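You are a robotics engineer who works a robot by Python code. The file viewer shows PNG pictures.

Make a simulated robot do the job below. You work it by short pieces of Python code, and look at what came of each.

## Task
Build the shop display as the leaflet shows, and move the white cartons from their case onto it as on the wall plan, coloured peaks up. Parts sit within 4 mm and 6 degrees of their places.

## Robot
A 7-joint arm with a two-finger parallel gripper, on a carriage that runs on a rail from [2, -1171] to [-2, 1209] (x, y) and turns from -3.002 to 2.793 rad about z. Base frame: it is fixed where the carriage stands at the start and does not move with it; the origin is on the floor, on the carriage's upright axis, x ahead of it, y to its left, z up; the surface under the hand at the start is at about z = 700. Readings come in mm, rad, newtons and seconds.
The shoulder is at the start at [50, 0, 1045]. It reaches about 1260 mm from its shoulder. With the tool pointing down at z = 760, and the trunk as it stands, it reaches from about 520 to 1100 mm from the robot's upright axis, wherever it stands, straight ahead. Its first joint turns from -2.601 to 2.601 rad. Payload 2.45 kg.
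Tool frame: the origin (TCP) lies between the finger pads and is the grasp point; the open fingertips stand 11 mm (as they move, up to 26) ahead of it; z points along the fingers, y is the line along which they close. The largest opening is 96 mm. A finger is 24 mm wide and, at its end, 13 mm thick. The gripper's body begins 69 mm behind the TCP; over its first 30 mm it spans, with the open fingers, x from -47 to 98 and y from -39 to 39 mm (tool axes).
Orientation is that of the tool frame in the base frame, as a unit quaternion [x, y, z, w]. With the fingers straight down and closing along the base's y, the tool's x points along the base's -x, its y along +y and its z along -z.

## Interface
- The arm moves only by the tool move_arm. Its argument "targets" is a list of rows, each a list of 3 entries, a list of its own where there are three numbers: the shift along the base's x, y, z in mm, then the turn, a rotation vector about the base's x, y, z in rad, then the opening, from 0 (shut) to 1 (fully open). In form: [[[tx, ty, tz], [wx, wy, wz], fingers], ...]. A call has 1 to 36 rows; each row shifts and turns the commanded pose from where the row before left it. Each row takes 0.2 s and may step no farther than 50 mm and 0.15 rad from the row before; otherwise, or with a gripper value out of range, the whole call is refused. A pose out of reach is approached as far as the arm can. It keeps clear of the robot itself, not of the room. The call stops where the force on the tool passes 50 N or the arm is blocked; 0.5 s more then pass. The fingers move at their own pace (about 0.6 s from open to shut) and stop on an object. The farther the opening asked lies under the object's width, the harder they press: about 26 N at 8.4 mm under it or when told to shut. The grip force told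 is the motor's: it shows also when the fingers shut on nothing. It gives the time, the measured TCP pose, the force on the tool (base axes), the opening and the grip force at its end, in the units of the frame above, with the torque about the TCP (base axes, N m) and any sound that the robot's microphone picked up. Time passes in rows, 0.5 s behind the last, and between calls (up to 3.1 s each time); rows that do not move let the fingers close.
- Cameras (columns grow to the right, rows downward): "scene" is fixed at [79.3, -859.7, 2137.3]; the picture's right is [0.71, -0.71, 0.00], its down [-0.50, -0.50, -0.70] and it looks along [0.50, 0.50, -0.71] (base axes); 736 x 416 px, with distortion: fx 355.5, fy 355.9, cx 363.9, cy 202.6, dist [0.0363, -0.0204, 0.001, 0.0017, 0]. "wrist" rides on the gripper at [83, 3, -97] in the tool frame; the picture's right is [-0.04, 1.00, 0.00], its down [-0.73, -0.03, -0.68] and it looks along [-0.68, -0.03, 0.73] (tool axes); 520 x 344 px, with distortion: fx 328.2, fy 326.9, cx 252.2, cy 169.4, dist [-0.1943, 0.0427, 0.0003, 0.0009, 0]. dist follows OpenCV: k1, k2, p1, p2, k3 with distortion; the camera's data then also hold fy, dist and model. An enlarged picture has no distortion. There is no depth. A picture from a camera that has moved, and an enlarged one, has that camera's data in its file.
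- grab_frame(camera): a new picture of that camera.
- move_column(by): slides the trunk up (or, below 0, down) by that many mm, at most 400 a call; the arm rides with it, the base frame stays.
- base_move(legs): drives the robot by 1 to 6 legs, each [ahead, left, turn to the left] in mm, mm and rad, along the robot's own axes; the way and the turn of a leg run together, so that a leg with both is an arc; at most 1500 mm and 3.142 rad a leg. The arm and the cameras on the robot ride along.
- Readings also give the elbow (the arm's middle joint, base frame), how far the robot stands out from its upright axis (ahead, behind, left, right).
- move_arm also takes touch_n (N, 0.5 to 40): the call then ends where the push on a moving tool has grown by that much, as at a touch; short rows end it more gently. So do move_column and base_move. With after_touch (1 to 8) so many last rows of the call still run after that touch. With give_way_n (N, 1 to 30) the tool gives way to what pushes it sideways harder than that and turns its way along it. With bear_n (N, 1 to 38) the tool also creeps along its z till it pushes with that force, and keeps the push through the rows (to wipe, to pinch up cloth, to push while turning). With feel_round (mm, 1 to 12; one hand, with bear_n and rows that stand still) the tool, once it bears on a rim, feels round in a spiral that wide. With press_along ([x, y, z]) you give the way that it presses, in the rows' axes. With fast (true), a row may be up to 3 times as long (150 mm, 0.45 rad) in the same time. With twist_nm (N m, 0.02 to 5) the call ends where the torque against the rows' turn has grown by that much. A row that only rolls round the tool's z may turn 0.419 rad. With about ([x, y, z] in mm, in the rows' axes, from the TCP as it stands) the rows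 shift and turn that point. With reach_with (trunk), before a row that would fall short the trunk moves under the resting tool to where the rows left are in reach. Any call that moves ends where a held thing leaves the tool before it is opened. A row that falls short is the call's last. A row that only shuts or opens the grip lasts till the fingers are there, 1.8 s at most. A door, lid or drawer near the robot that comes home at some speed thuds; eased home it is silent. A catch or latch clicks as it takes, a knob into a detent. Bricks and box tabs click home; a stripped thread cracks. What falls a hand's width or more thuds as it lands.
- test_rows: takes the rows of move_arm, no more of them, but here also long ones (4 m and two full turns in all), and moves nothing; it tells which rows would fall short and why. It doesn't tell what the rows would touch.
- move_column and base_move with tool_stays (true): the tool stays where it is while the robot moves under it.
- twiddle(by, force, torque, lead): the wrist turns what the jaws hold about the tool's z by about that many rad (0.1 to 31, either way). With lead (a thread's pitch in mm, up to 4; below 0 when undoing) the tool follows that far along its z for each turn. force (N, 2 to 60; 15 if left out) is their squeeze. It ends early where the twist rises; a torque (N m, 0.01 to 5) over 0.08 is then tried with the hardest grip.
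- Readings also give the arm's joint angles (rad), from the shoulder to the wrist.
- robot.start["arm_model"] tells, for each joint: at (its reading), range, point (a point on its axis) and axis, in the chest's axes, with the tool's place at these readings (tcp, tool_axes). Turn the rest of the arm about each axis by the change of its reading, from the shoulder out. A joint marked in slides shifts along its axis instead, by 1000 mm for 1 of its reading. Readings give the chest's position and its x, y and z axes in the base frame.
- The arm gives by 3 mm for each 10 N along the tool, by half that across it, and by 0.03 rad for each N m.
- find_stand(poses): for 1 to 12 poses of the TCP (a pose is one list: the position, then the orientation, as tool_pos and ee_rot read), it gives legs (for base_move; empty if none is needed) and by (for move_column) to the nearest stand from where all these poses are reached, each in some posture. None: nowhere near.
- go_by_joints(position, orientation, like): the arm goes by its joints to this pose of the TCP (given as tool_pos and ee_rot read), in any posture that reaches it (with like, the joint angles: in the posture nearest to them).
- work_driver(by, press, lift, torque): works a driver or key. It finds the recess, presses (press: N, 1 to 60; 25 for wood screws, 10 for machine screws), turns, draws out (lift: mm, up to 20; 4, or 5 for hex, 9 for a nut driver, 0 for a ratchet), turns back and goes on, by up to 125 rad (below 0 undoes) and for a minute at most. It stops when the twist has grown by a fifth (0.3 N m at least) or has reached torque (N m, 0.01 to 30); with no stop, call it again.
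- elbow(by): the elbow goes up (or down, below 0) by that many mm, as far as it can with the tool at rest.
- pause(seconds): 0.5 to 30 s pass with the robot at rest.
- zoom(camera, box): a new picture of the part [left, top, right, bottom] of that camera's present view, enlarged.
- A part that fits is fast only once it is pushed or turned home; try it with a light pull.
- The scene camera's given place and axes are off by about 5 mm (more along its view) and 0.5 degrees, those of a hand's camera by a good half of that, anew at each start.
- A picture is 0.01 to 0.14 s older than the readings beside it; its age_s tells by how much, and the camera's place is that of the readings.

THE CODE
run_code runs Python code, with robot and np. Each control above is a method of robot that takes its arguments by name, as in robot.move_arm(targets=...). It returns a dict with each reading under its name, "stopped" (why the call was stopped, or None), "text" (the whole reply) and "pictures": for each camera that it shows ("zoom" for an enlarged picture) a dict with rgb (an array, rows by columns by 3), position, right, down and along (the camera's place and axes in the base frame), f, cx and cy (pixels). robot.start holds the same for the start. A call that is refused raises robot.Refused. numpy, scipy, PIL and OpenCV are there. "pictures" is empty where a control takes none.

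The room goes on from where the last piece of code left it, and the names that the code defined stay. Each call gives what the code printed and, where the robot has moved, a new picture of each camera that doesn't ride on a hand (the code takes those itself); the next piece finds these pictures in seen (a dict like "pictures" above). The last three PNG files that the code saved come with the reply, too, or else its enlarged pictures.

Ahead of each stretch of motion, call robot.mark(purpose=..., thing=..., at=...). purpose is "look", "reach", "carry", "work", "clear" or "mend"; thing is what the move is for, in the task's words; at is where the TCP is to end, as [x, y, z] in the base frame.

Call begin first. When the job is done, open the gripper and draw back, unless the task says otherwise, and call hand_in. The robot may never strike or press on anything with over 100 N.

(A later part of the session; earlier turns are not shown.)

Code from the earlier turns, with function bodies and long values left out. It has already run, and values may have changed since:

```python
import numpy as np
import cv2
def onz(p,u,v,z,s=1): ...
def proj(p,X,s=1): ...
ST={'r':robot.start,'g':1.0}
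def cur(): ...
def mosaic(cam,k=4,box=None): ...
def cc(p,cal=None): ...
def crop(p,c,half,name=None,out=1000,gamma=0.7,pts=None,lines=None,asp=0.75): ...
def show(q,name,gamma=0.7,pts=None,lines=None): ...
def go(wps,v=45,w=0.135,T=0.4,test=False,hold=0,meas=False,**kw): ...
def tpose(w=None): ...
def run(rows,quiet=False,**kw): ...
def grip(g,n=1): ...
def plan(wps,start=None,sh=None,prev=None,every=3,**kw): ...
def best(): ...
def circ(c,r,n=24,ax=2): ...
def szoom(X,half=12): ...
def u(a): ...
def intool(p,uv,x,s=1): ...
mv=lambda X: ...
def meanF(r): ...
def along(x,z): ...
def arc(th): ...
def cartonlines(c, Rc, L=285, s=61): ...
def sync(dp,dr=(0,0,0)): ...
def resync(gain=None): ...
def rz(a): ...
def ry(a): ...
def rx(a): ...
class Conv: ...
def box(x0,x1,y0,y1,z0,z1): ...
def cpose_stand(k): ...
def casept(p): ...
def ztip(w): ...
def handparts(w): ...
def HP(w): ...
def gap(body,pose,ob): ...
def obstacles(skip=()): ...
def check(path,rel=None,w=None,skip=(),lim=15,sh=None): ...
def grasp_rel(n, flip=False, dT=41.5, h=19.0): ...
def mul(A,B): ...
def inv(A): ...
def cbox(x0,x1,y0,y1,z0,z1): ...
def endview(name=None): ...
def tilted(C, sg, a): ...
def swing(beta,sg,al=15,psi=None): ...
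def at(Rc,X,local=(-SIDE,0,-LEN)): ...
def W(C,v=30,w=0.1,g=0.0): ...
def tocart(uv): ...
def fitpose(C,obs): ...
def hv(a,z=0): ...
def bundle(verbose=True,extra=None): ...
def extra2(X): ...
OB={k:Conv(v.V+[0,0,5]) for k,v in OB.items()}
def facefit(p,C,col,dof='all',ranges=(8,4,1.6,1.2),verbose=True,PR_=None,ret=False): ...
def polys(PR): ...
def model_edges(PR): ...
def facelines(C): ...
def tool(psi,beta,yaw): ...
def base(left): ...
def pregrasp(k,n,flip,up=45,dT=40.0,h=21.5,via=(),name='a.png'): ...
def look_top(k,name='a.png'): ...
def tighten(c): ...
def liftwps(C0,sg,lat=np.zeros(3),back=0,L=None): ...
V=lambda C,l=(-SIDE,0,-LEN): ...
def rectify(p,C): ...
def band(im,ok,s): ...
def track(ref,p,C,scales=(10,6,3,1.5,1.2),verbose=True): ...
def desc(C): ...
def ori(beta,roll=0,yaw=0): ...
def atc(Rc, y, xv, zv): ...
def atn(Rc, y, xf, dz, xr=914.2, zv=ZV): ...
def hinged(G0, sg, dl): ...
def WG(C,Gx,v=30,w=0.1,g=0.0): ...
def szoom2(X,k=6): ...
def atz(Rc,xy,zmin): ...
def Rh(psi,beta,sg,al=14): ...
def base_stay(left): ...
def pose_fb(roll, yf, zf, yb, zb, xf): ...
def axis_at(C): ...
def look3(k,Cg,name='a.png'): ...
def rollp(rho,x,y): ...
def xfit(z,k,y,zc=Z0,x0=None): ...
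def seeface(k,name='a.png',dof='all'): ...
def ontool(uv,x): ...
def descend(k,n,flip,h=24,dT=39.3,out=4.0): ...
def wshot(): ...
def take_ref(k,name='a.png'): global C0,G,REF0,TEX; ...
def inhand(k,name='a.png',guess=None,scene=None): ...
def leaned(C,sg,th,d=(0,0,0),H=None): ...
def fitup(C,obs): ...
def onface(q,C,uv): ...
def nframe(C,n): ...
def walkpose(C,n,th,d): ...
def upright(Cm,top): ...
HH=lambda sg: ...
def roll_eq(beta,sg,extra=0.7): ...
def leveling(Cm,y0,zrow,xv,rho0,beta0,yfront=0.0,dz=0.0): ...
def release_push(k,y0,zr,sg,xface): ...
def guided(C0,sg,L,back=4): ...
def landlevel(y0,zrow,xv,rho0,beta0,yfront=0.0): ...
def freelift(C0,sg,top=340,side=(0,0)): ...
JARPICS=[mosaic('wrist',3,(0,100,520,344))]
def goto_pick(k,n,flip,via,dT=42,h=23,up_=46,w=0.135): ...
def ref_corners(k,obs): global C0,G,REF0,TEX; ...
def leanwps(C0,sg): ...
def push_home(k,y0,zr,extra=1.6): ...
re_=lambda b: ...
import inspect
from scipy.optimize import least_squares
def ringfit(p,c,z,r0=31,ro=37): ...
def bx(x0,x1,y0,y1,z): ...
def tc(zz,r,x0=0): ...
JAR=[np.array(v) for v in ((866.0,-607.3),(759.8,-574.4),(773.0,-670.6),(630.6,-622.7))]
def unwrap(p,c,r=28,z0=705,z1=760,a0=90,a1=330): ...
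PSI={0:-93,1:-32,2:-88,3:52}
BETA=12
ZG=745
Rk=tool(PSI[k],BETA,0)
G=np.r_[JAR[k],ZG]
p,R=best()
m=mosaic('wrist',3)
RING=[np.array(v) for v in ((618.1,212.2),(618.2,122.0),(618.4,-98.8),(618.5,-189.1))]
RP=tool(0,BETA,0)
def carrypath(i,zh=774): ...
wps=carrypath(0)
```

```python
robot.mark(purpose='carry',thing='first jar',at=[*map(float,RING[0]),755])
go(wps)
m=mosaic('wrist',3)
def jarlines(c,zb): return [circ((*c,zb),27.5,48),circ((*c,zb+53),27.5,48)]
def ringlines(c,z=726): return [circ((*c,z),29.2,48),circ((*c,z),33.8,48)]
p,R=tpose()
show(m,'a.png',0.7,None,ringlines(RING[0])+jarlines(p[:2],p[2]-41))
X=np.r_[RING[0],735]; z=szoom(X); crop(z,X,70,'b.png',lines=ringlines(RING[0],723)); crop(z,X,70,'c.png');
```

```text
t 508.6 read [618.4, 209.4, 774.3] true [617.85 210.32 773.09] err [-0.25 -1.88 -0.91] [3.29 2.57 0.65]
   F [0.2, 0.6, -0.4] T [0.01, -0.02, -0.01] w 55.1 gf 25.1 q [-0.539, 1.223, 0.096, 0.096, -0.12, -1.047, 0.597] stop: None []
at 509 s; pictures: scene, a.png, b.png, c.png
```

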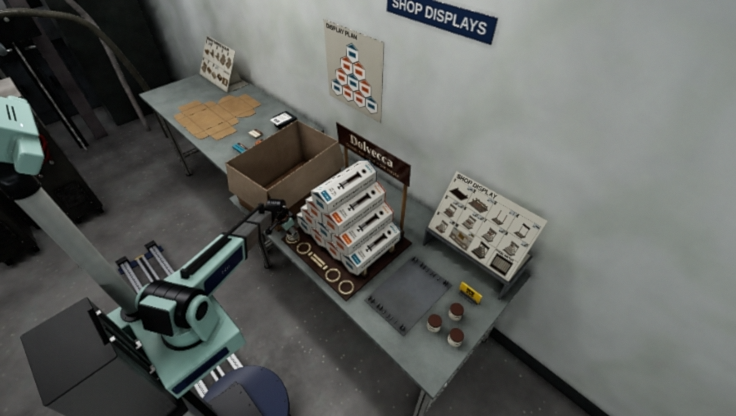

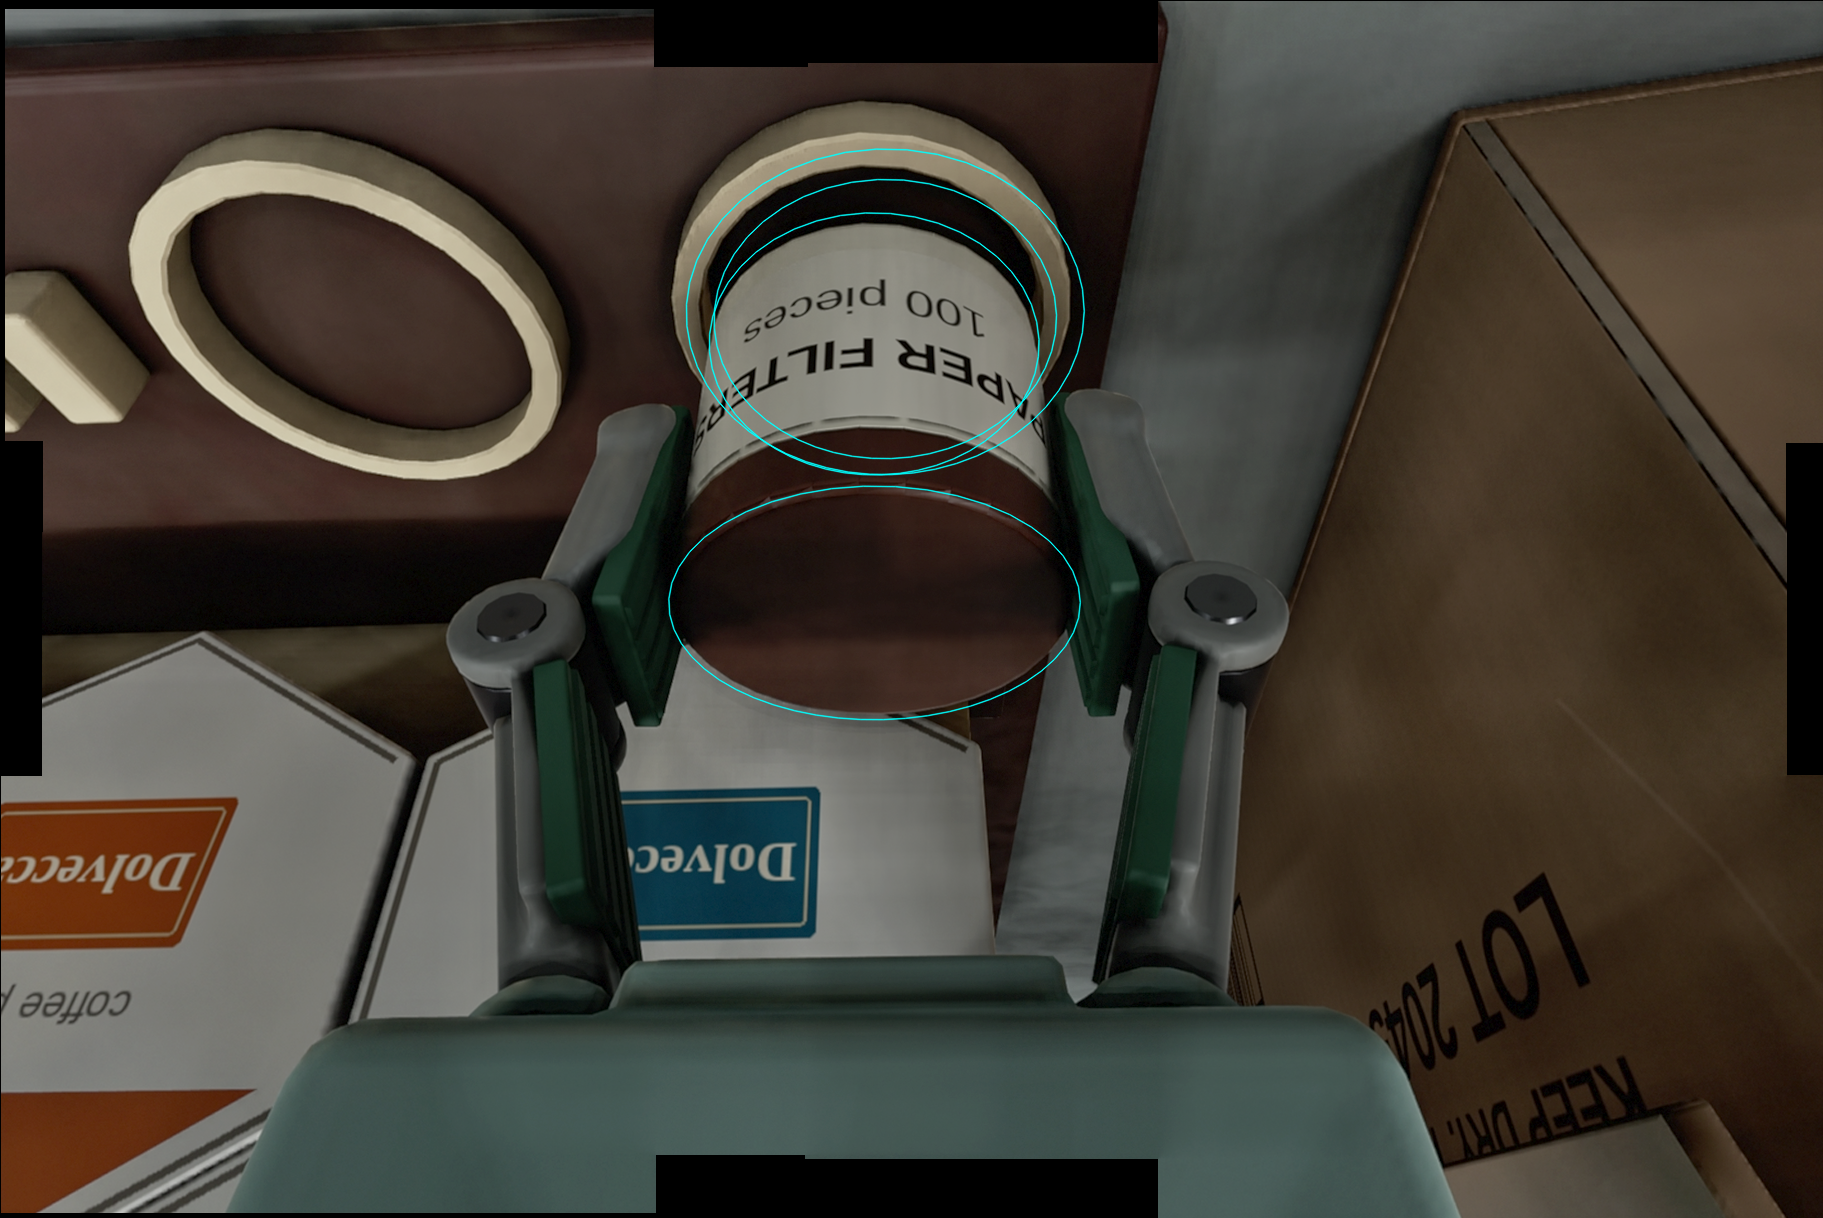

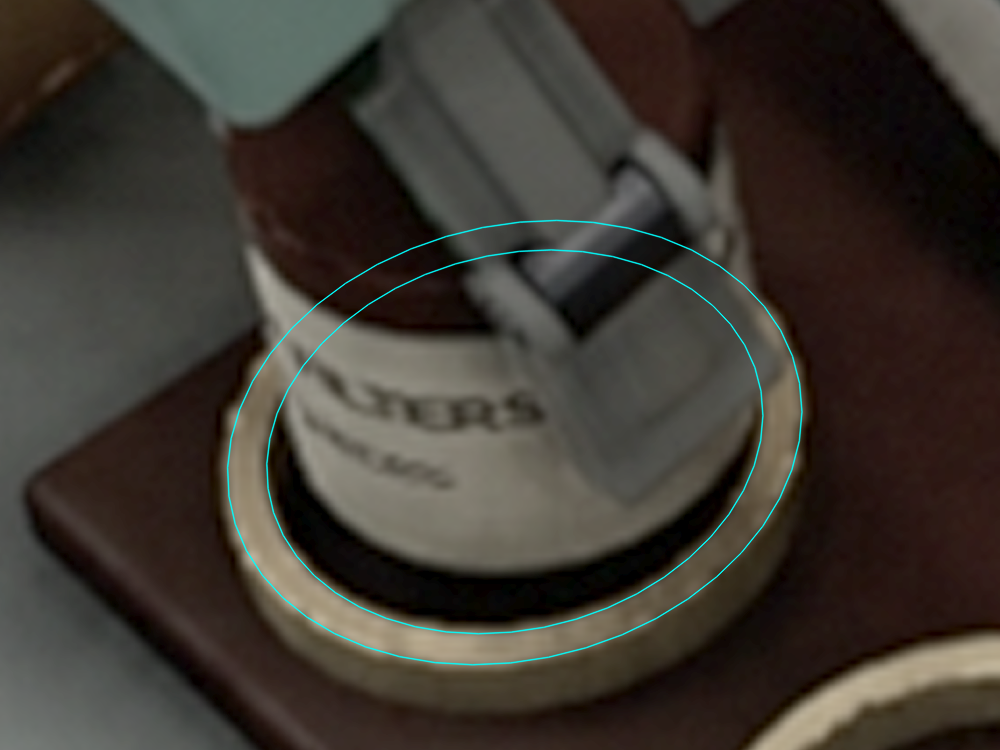

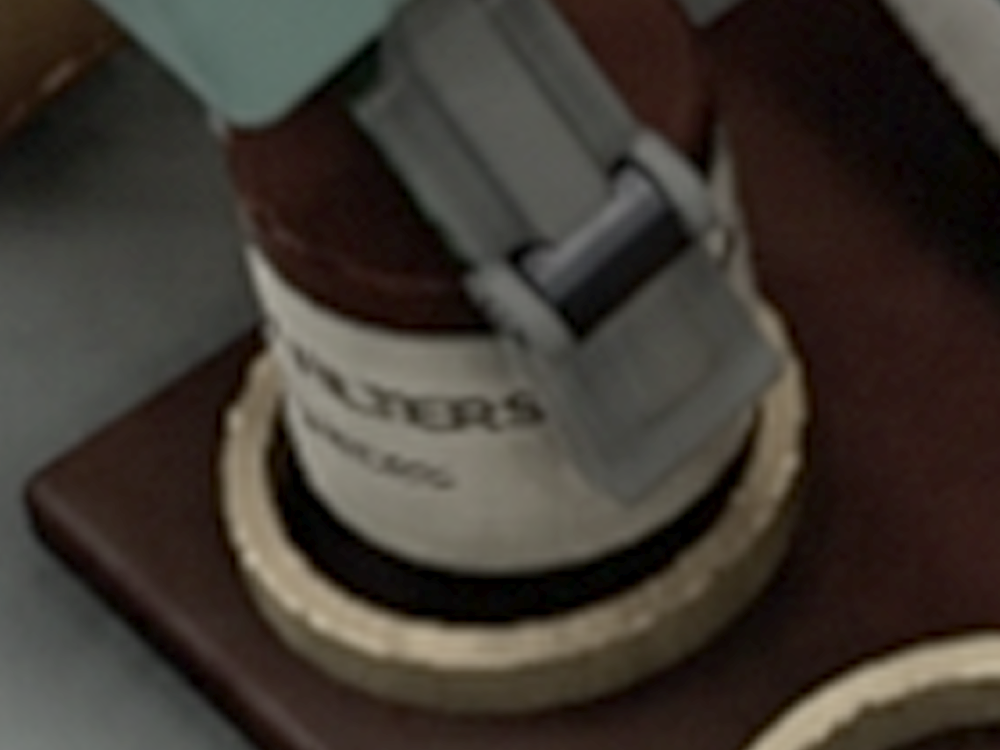

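```python
def ringw(p,c,z,a0=100,a1=260,r=29.2):
    P=cc(p); g=cv2.GaussianBlur(p['rgb'].astype(np.float32).mean(2),(0,0),1.0); Q=[]
    for a in np.radians(np.arange(a0,a1,4)):
        rr=np.arange(27.3,34,0.05); X=np.c_[c[0]+rr*np.cos(a),c[1]+rr*np.sin(a),np.full(len(rr),z)]
        uv=proj(P,X).astype(np.float32); v=cv2.remap(g,uv[None,:,0],uv[None,:,1],cv2.INTER_LINEAR)[0]
        Q.append(X[np.gradient(v).argmax(),:2])
    Q=np.array(Q)
    f=least_squares(lambda v:np.hypot(Q[:,0]-v[0],Q[:,1]-v[1])-v[2],[*c[:2],r],loss='soft_l1',f_scale=0.2).x
    f2=least_squares(lambda v:np.hypot(Q[:,0]-v[0],Q[:,1]-v[1])-r,[*c[:2]],loss='soft_l1',f_scale=0.2).x
    return f,f2
for zz in (721,723,725): print(zz,ringw(m,(617.5,210.2),zz),ringw(m,(617.5,120.2),zz,110,200))
P=cc(m); print(P['position'],tpose()[0],cur()[0])
for zz in (731,732,733,734): print(zz,'jar bottom front',onz(P,872,223,zz),'lid front',onz(P,878,484,zz+52),'lid back',onz(P,878,713,zz+52))
```

```text
721 (array([619.86, 209.8 ,  30.25]), array([618.62, 209.84])) (array([623.8 , 118.92,  33.87]), array([619.06, 120.62]))
723 (array([618.27, 209.89,  29.79]), array([617.57, 209.9 ])) (array([617.85, 119.36,  29.05]), array([617.99, 119.28]))
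725 (array([616.69, 209.94,  29.33]), array([616.53, 209.95])) (array([616.16, 120.87,  28.51]), array([616.83, 120.52]))
[512.51 215.23 856.13] [617.85 210.32 773.09] [618.4 209.4 774.3]
731 jar bottom front [592.76 211.24 731.  ] lid front [592.42 211.94 783.  ] lid back [647.11 209.49 783.  ]
732 jar bottom front [592.12 211.27 732.  ] lid front [591.33 211.98 784.  ] lid back [645.27 209.57 784.  ]
733 jar bottom front [591.47 211.3  733.  ] lid front [590.23 212.03 785.  ] lid back [643.43 209.64 785.  ]
734 jar bottom front [590.83 211.33 734.  ] lid front [589.14 212.07 786.  ] lid back [641.58 209.72 786.  ]
at 509 s; pictures: none, as the robot has not moved
```

```python
def setdown(dx,dy,dz=19.5,tn=6):
    rows=[[[dx*0.7,dy*0.7,-3.0],[0,0,0],0],[[dx*0.3,dy*0.3,-4.0],[0,0,0],0]]
    n=int(np.ceil((dz-7)/4)); rows+=[[[0,0,-(dz-7)/n],[0,0,0],0]]*n
    return run(rows,touch_n=tn)
setdown(-0.9,-0.3)
m=mosaic('wrist',3); show(m,'a.png',0.7)
```

```text
t 509.9 read [617.6, 209.9, 768.7] true [616.99 209.49 769.04] err [-0.21 -2.41  0.  ] [2.47 2.07 0.97]
   F [0.6, -0.7, -0.7] T [-0.01, 0.02, 0.0] w 55.1 gf 25.6 q [-0.539, 1.216, 0.096, 0.096, -0.12, -1.04, 0.599] stop: stopped in row 4: the force on the tool changed by as much as was asked; the commanded pose now lies on the row's line, as far along as the tool got []
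at 510 s; pictures: scene, a.png
```

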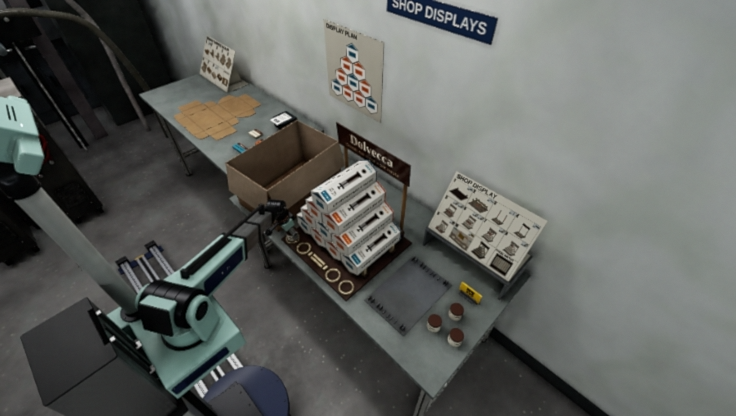

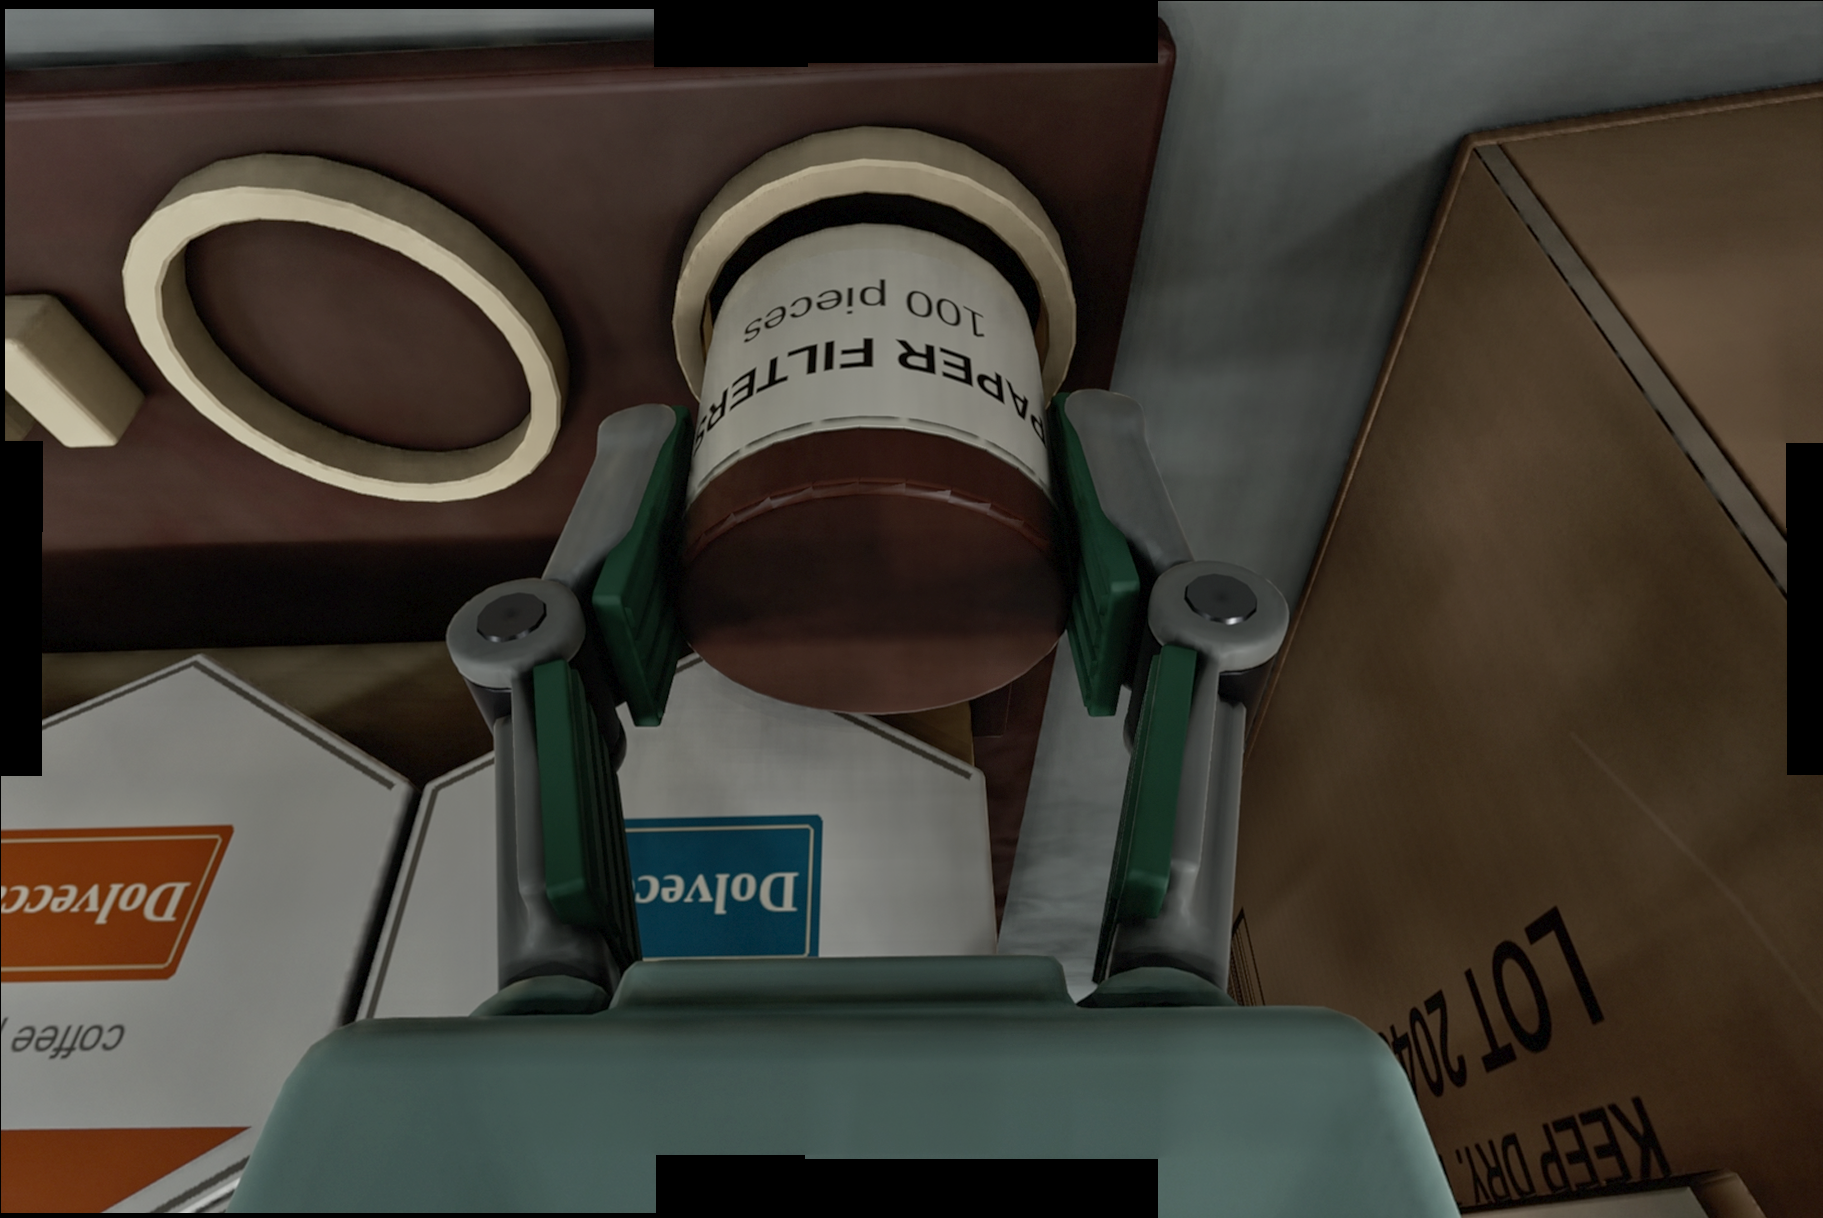

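```python
X=np.r_[RING[0],735]; z=szoom(X); q=crop(z,X,60,'b.png')
X2=np.r_[RING[0],850]; z2=szoom(X2); crop(z2,X2,z2['rgb'].shape[1]/2,'c.png',out=1300,asp=0.58)
crop(m,(872,270),260,'a.png',out=1300,asp=0.7,gamma=0.5)
for zz in (723,725,727,729): print(zz,ringw(m,(616.5,210.2),zz),ringw(m,(616.5,120.2),zz,110,200))
P=cc(m)
for zz in (725,727,729): print(zz,'jar bottom front',onz(P,872,223,zz))
```

```text
723 (array([619.16, 209.52,  29.91]), array([618.32, 209.58])) (array([610.42, 124.15,  23.25]), array([616.55, 120.86]))
725 (array([617.67, 209.56,  29.53]), array([617.27, 209.57])) (array([617.23, 119.79,  28.69]), array([617.72, 119.55]))
727 (array([616.02, 209.6 ,  29.06]), array([616.19, 209.59])) (array([615.5 , 121.33,  28.19]), array([616.5 , 120.84]))
729 (array([614.31, 209.7 ,  28.58]), array([615.08, 209.67])) (array([613.93, 122.8 ,  27.79]), array([615.35, 122.14]))
725 jar bottom front [593.17 210.3  725.  ]
727 jar bottom front [591.88 210.36 727.  ]
729 jar bottom front [590.6  210.43 729.  ]
at 510 s; pictures: b.png, c.png, a.png
```

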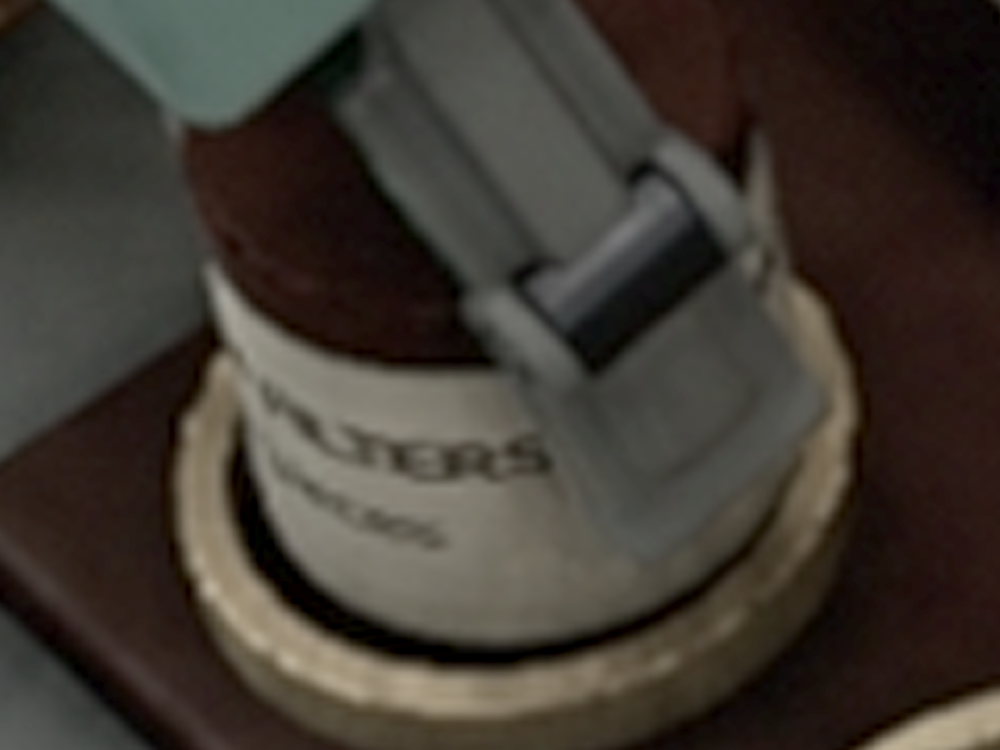

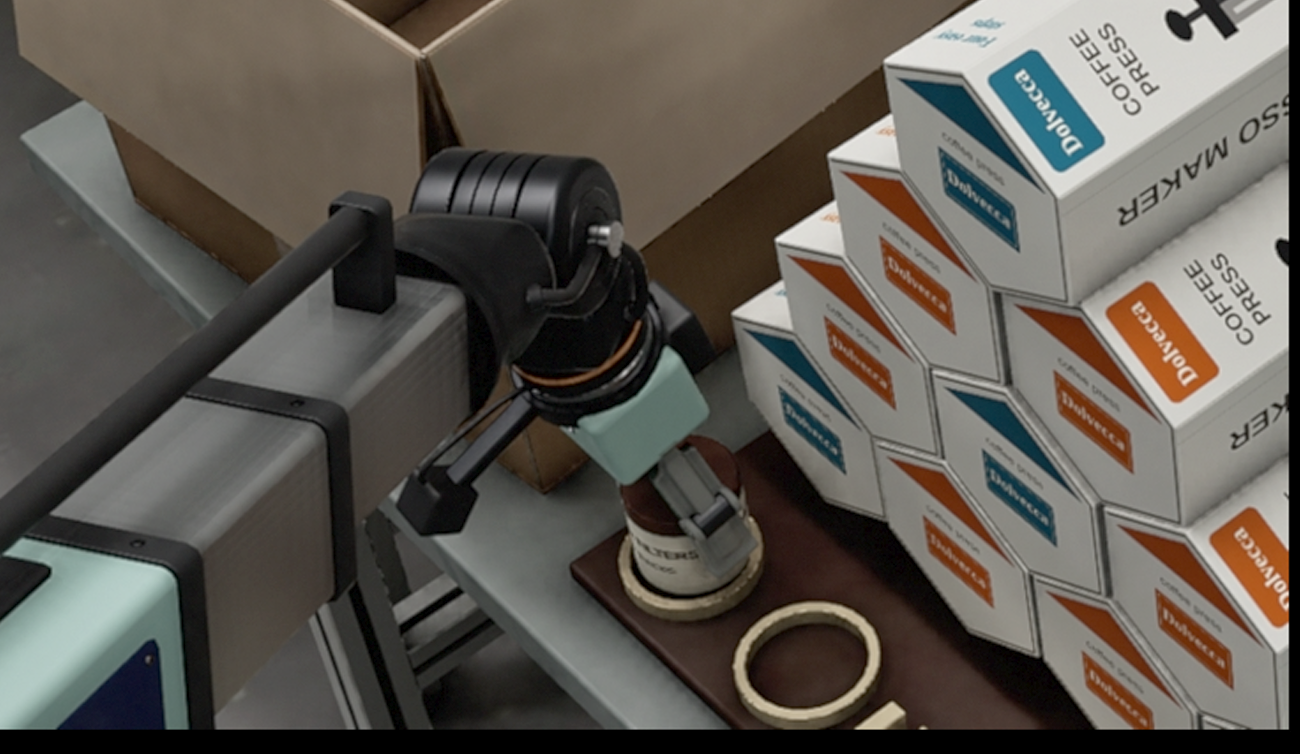

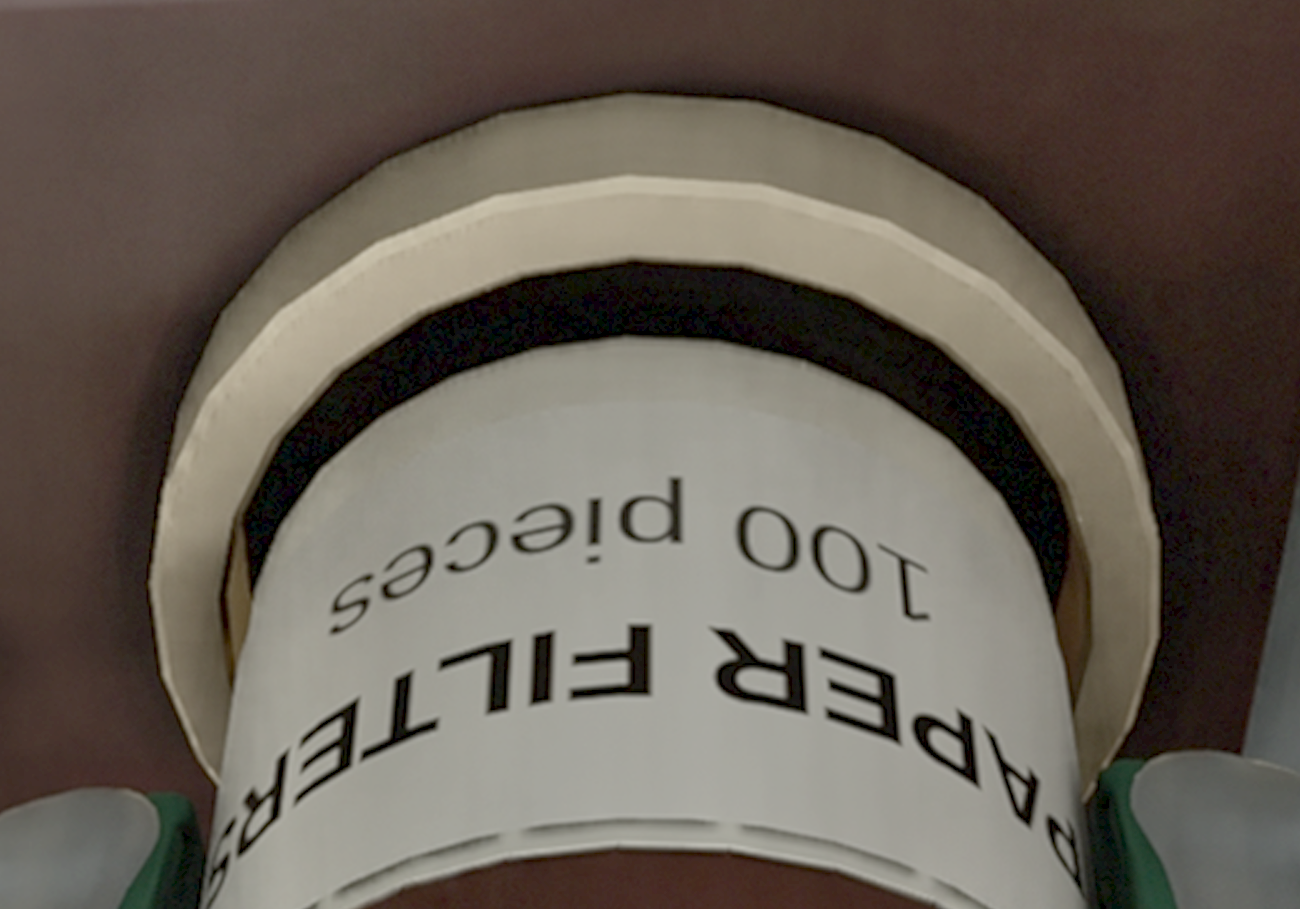

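```python
rows=[[[-2.3,0.2,0],[0,0,0],0],[[0,0,-2],[0,0,0],0]]+[[[0,0,-3.3],[0,0,0],0]]*4
run(rows,touch_n=6)
m=mosaic('wrist',3,box=(130,0,400,200)); show(m,'a.png',0.6)
```

```text
t 511.9 read [615.8, 208.8, 761.6] true [615.4  210.18 759.96] err [ 0.5  -1.92  0.  ] [ 3.24 -1.93 -0.62]
   F [-0.8, -0.7, -0.3] T [-0.01, 0.03, -0.02] w 55.1 gf 25.8 q [-0.541, 1.203, 0.096, 0.096, -0.126, -1.023, 0.604] stop: stopped in row 6: the force on the tool changed by as much as was asked; the commanded pose now lies on the row's line, as far along as the tool got []
at 512 s; pictures: scene, a.png
```

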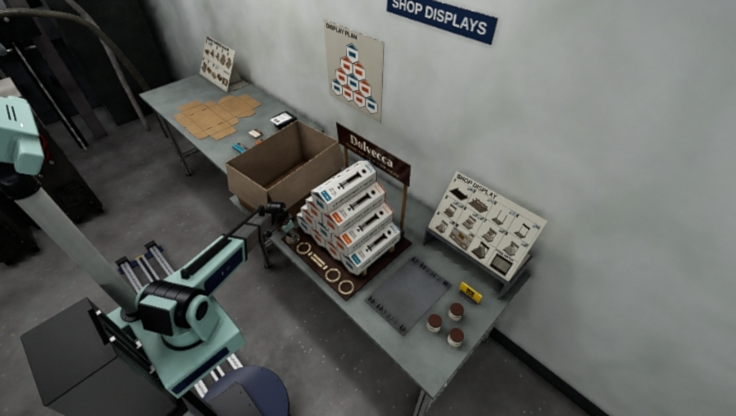

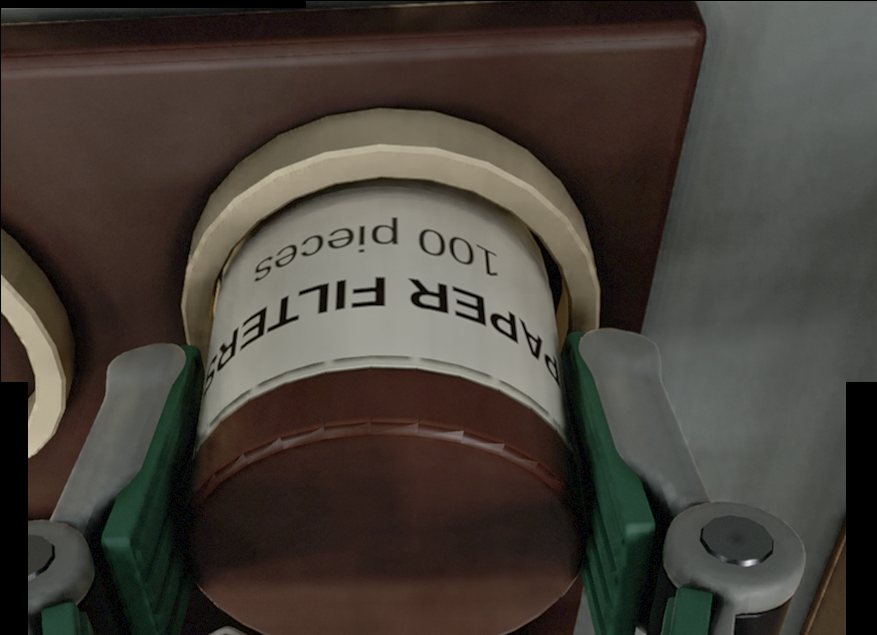

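```python
def addjar(i): OB['placed%d'%i]=Conv([np.r_[RING[i]+29*u(a)[:2],zz] for a in range(0,360,30) for zz in (715,770)])
def tojar(k,i):
    p,R=ST['cmd']; Rk=tool(PSI[k],BETA,0); G=np.r_[JAR[k],ZG]; pre=G-62*Rk.as_matrix()[:,2]
    wps=[(p-48*R.as_matrix()[:,2],R,0.72,28)]
    if p[1]>-150: wps+=[(np.r_[601,p[1]-60,822],R,0.75,45)]
    wps+=[(np.r_[604,-300,830],R,0.8,47),(pre+[0,0,14],Rk,0.8,45),(pre,Rk,0.8,30)]
    return wps,G,Rk
addjar(0); k=1
wps,G,Rk=tojar(k,0)
robot.mark(purpose='clear',thing='first jar',at=[605,210,808])
grip(0.72)
Q=plan(wps,every=0); res=check(ST['path'],lim=14)
m=mosaic('wrist',3,box=(130,0,400,200)); show(m,'a.png',0.6)
```

```text
t 512.9 read [616.1, 209.3, 761.1] true [615.89 209.3  761.37] err [ 0.99 -2.8   1.41] [ 2.59 -3.05 -0.89]
   F [0.0, -0.2, 0.1] T [-0.04, -0.02, -0.01] w 68.7 gf 0.1 q [-0.541, 1.204, 0.096, 0.096, -0.126, -1.025, 0.604] stop: None []
rows 23 min [ -0.56   1.2  534.99  -0.13  -1.14  -0.36] max [  0.58   1.34 812.93   0.08  -1.03   0.61] step [ 0.09  0.03 35.67  0.02  0.03  0.1 ]
close: [(4.9, 2, ('fingp', 'placed0')), (5.5, 0, ('fingm', 'placed0')), (8.3, 0, ('fingp', 'rings')), (9.0, 0, ('fingm', 'rings')), (9.2, 0, ('linkp', 'placed0')), (9.4, 0, ('linkm', 'placed0')), (12.4, 1, ('body', 'flapR')), (12.5, 2, ('linkp', 'flapR')), (13.2, 0, ('wrist', 'flapR'))]
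at 513 s; pictures: scene, a.png
```

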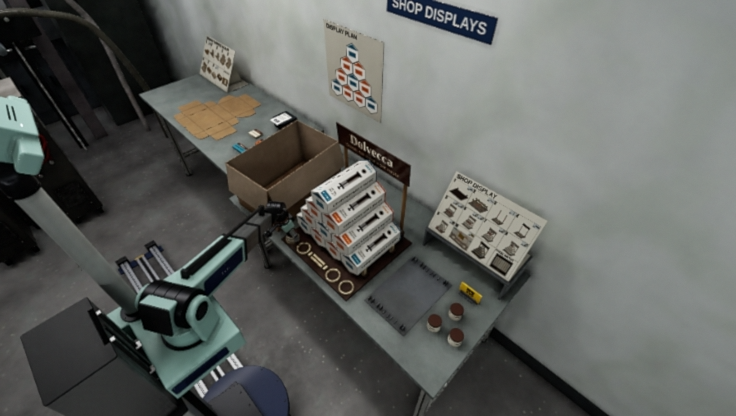

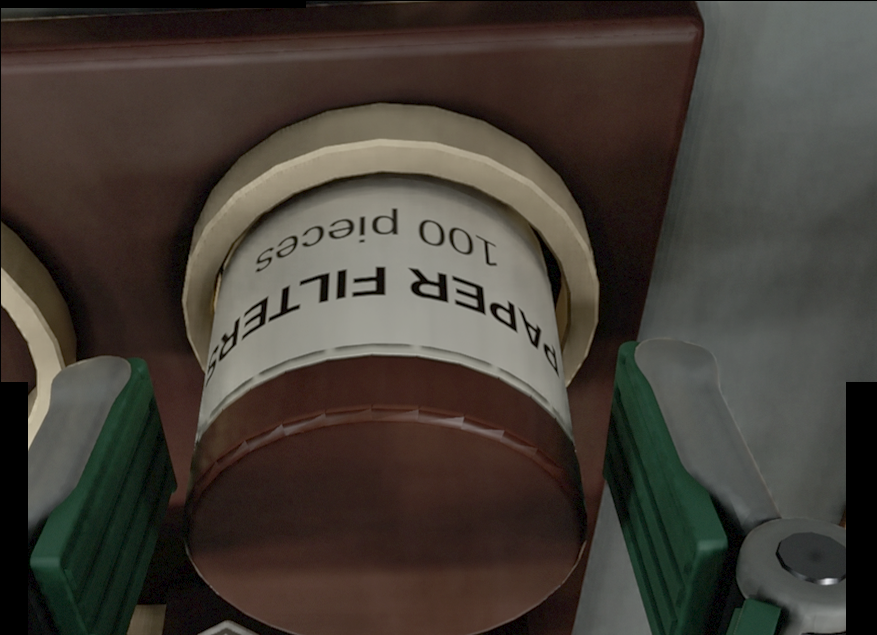

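```python
robot.mark(purpose='reach',thing='second jar',at=[*map(float,G)])
go(wps)
m=mosaic('wrist',3); JARPICS.append(m)
show(m,'a.png',0.7,None,[circ((*JAR[k],zz),27.3,48) for zz in (705,758)])
```

```text
t 518.0 read [749.7, -568.5, 808.5] true [ 749.23 -567.38  806.83] err [0.36 0.19 1.18] [ 1.75  4.21 -0.52]
   F [0.0, -0.1, 0.7] T [-0.01, -0.01, 0.01] w 76.0 gf 0.0 q [0.592, 1.339, 0.178, 0.178, 0.007, -1.133, -0.028] stop: None []
at 518 s; pictures: scene, a.png
```

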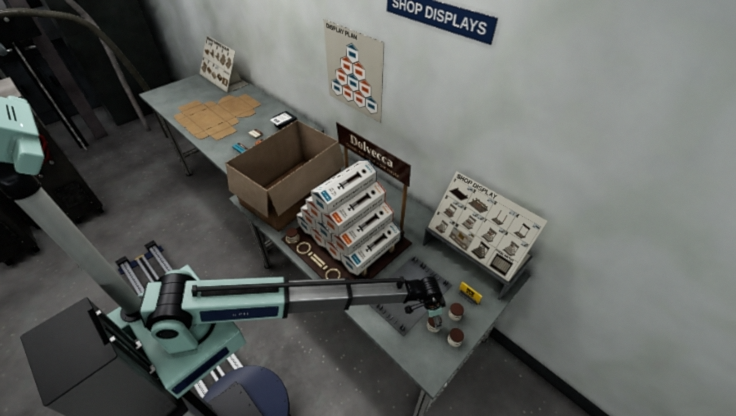

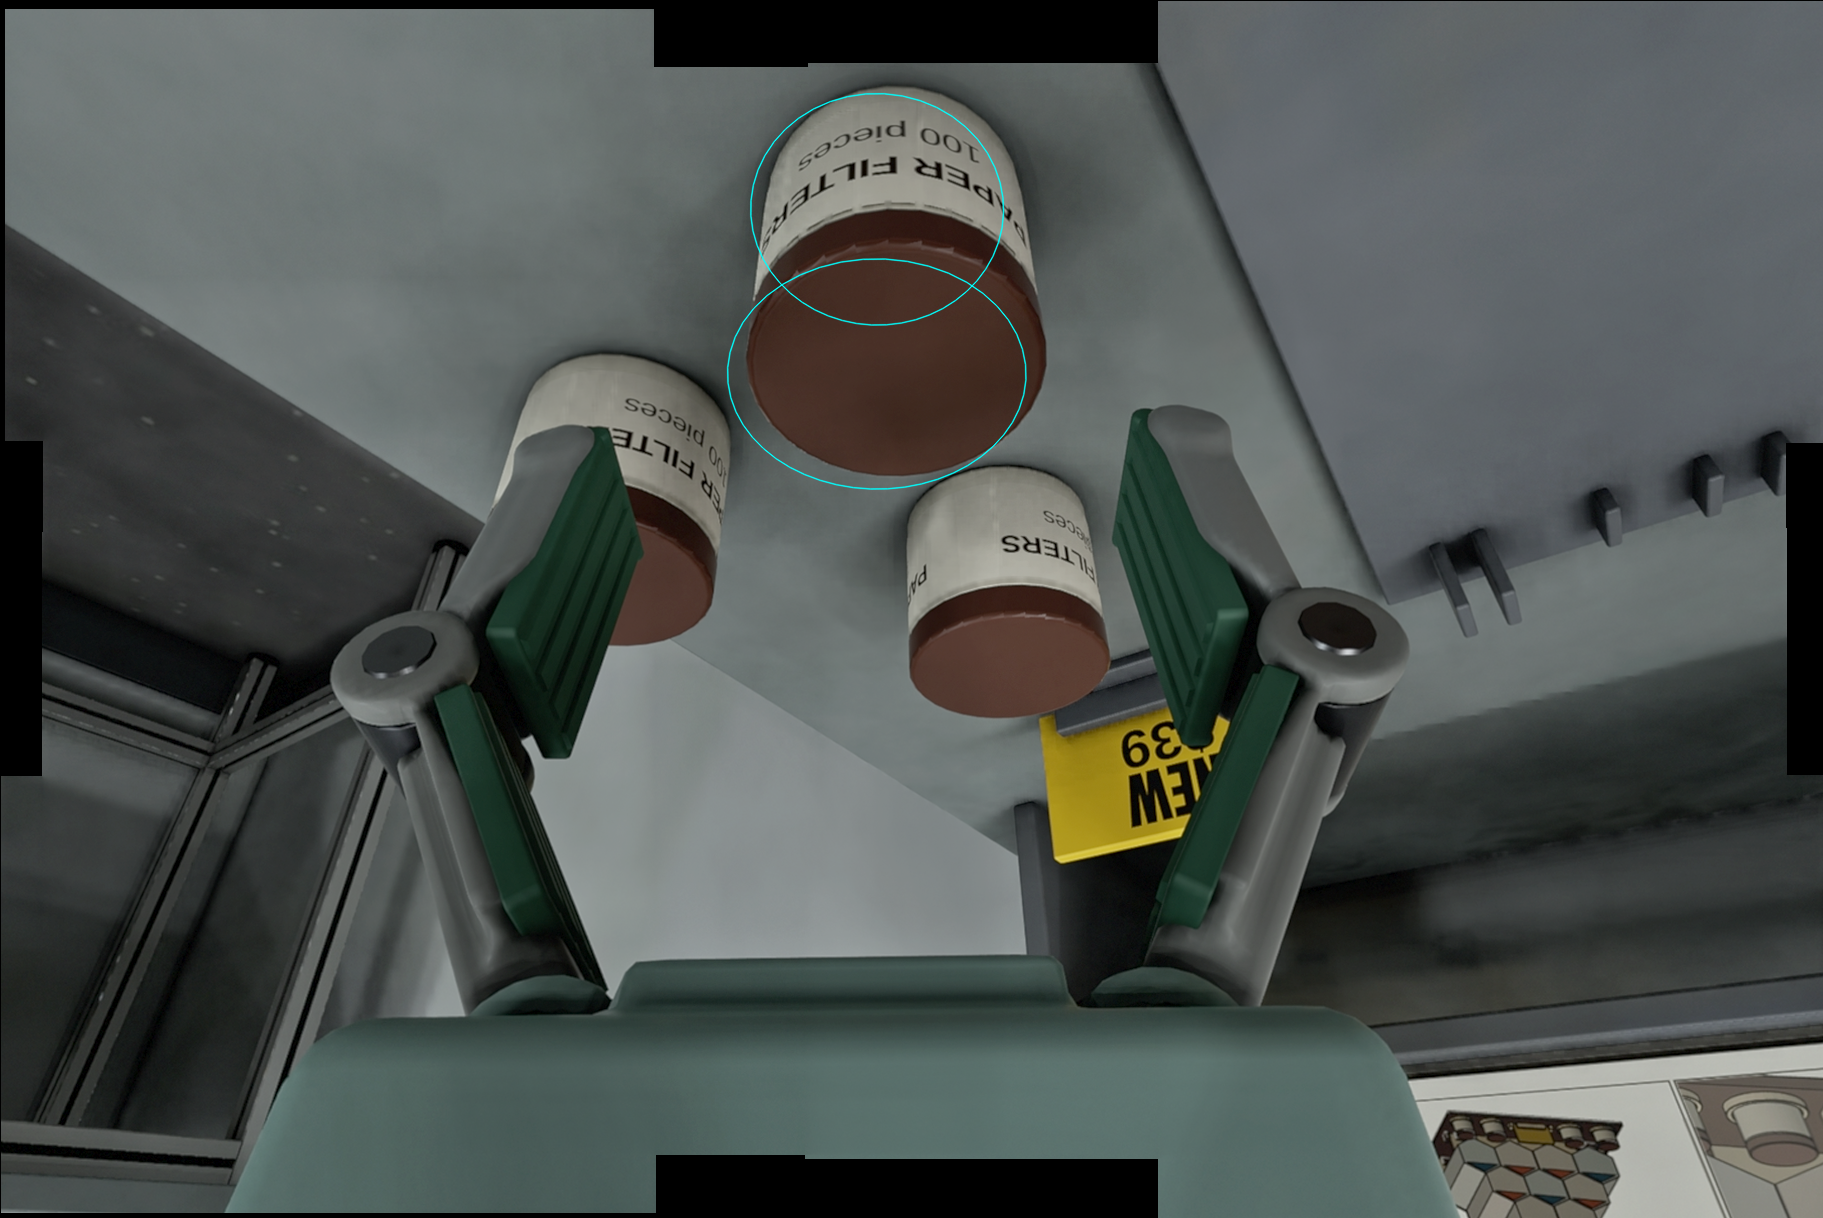

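```python
def lidfit(p,c,z=757.5,r=27.2,win=7):
    P=cc(p); g=cv2.GaussianBlur(p['rgb'].astype(np.float32),(0,0),1.0); ch=g[...,0]/(g[...,1]+3)
    az=np.degrees(np.arctan2(*(np.array(c[:2])-P['position'][:2])[::-1])); Q=[]
    for a in np.radians(az+np.arange(-85,86,5)):
        rr=np.arange(r-win,r+win,0.1); X=np.c_[c[0]+rr*np.cos(a),c[1]+rr*np.sin(a),np.full(len(rr),z)]
        uv=proj(P,X).astype(np.float32); v=cv2.remap(ch,uv[None,:,0],uv[None,:,1],cv2.INTER_LINEAR)[0]
        Q.append(X[np.gradient(v).argmin(),:2])
    Q=np.array(Q)
    return least_squares(lambda v:np.hypot(Q[:,0]-v[0],Q[:,1]-v[1])-v[2],[*c[:2],r],loss='soft_l1',f_scale=0.2).x
for zz in (754,756,758,760): print(zz,lidfit(JARPICS[1],JAR[3],zz),lidfit(JARPICS[2],JAR[3],zz),lidfit(m,JAR[1]+[-1,3],zz))
P=cc(m); print(onz(P,893,85,705),onz(P,895,243,757),onz(P,897,475,757))
```

```text
754 [ 632.76 -620.08   27.68] [ 635.43 -619.89   27.65] [ 761.78 -571.4    27.31]
756 [ 631.64 -621.35   27.34] [ 633.51 -622.01   26.86] [ 760.33 -570.44   26.9 ]
758 [ 630.56 -622.53   26.94] [ 631.52 -624.2    26.08] [ 758.88 -569.49   26.49]
760 [ 629.43 -623.76   26.61] [ 629.86 -625.96   25.08] [ 757.42 -568.53   26.11]
[ 737.87 -555.43  705.  ] [ 737.3  -555.23  757.  ] [ 782.13 -584.73  757.  ]
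at 518 s; pictures: none, as the robot has not moved
```

```python
JAR[1]=np.array([761.3,-571.2]); G=np.r_[JAR[1],ZG]
go([(G+[-0.5,0,-1],Rk,0.8,25)])
grip(0)
m=mosaic('wrist',3); show(m,'a.png',0.7)
def colprof(m,u0,v0,v1):
    g=cv2.GaussianBlur(m['rgb'].astype(np.float32),(0,0),1.0)[v0:v1,u0-8:u0+9].mean(1); return g
def sig(m,u0=876):
    g=colprof(m,u0,150,330).mean(1); vb=150+np.gradient(g).argmax()
    g=colprof(m,u0,380,480).mean(1); vl=380+np.gradient(g).argmin()
    g=colprof(m,u0,660,780); vk=660+np.gradient(g[:,0]/(g[:,1]+3)).argmin()
    return vb,vl,vk
print(sig(m))
```

```text
t 519.5 read [760.4, -573.1, 746.2] true [ 760.68 -572.51  745.43] err [-0.12 -1.31  1.43] [ 2.92  3.41 -0.72]
   F [-0.4, -0.3, 0.0] T [-0.01, 0.0, 0.01] w 76.0 gf 0.0 q [0.588, 1.271, 0.19, 0.19, 0.005, -1.063, -0.024] stop: None []
t 520.5 read [760.8, -573.6, 746.3] true [ 761.54 -572.65  745.27] err [ 0.74 -1.45  1.27] [ 3.1   1.69 -0.11]
   F [0.2, -0.6, -0.4] T [0.0, 0.0, -0.01] w 55.1 gf 25.9 q [0.588, 1.271, 0.192, 0.192, 0.007, -1.063, -0.024] stop: None []
(np.int64(294), np.int64(415), np.int64(705))
at 521 s; pictures: scene, a.png
```

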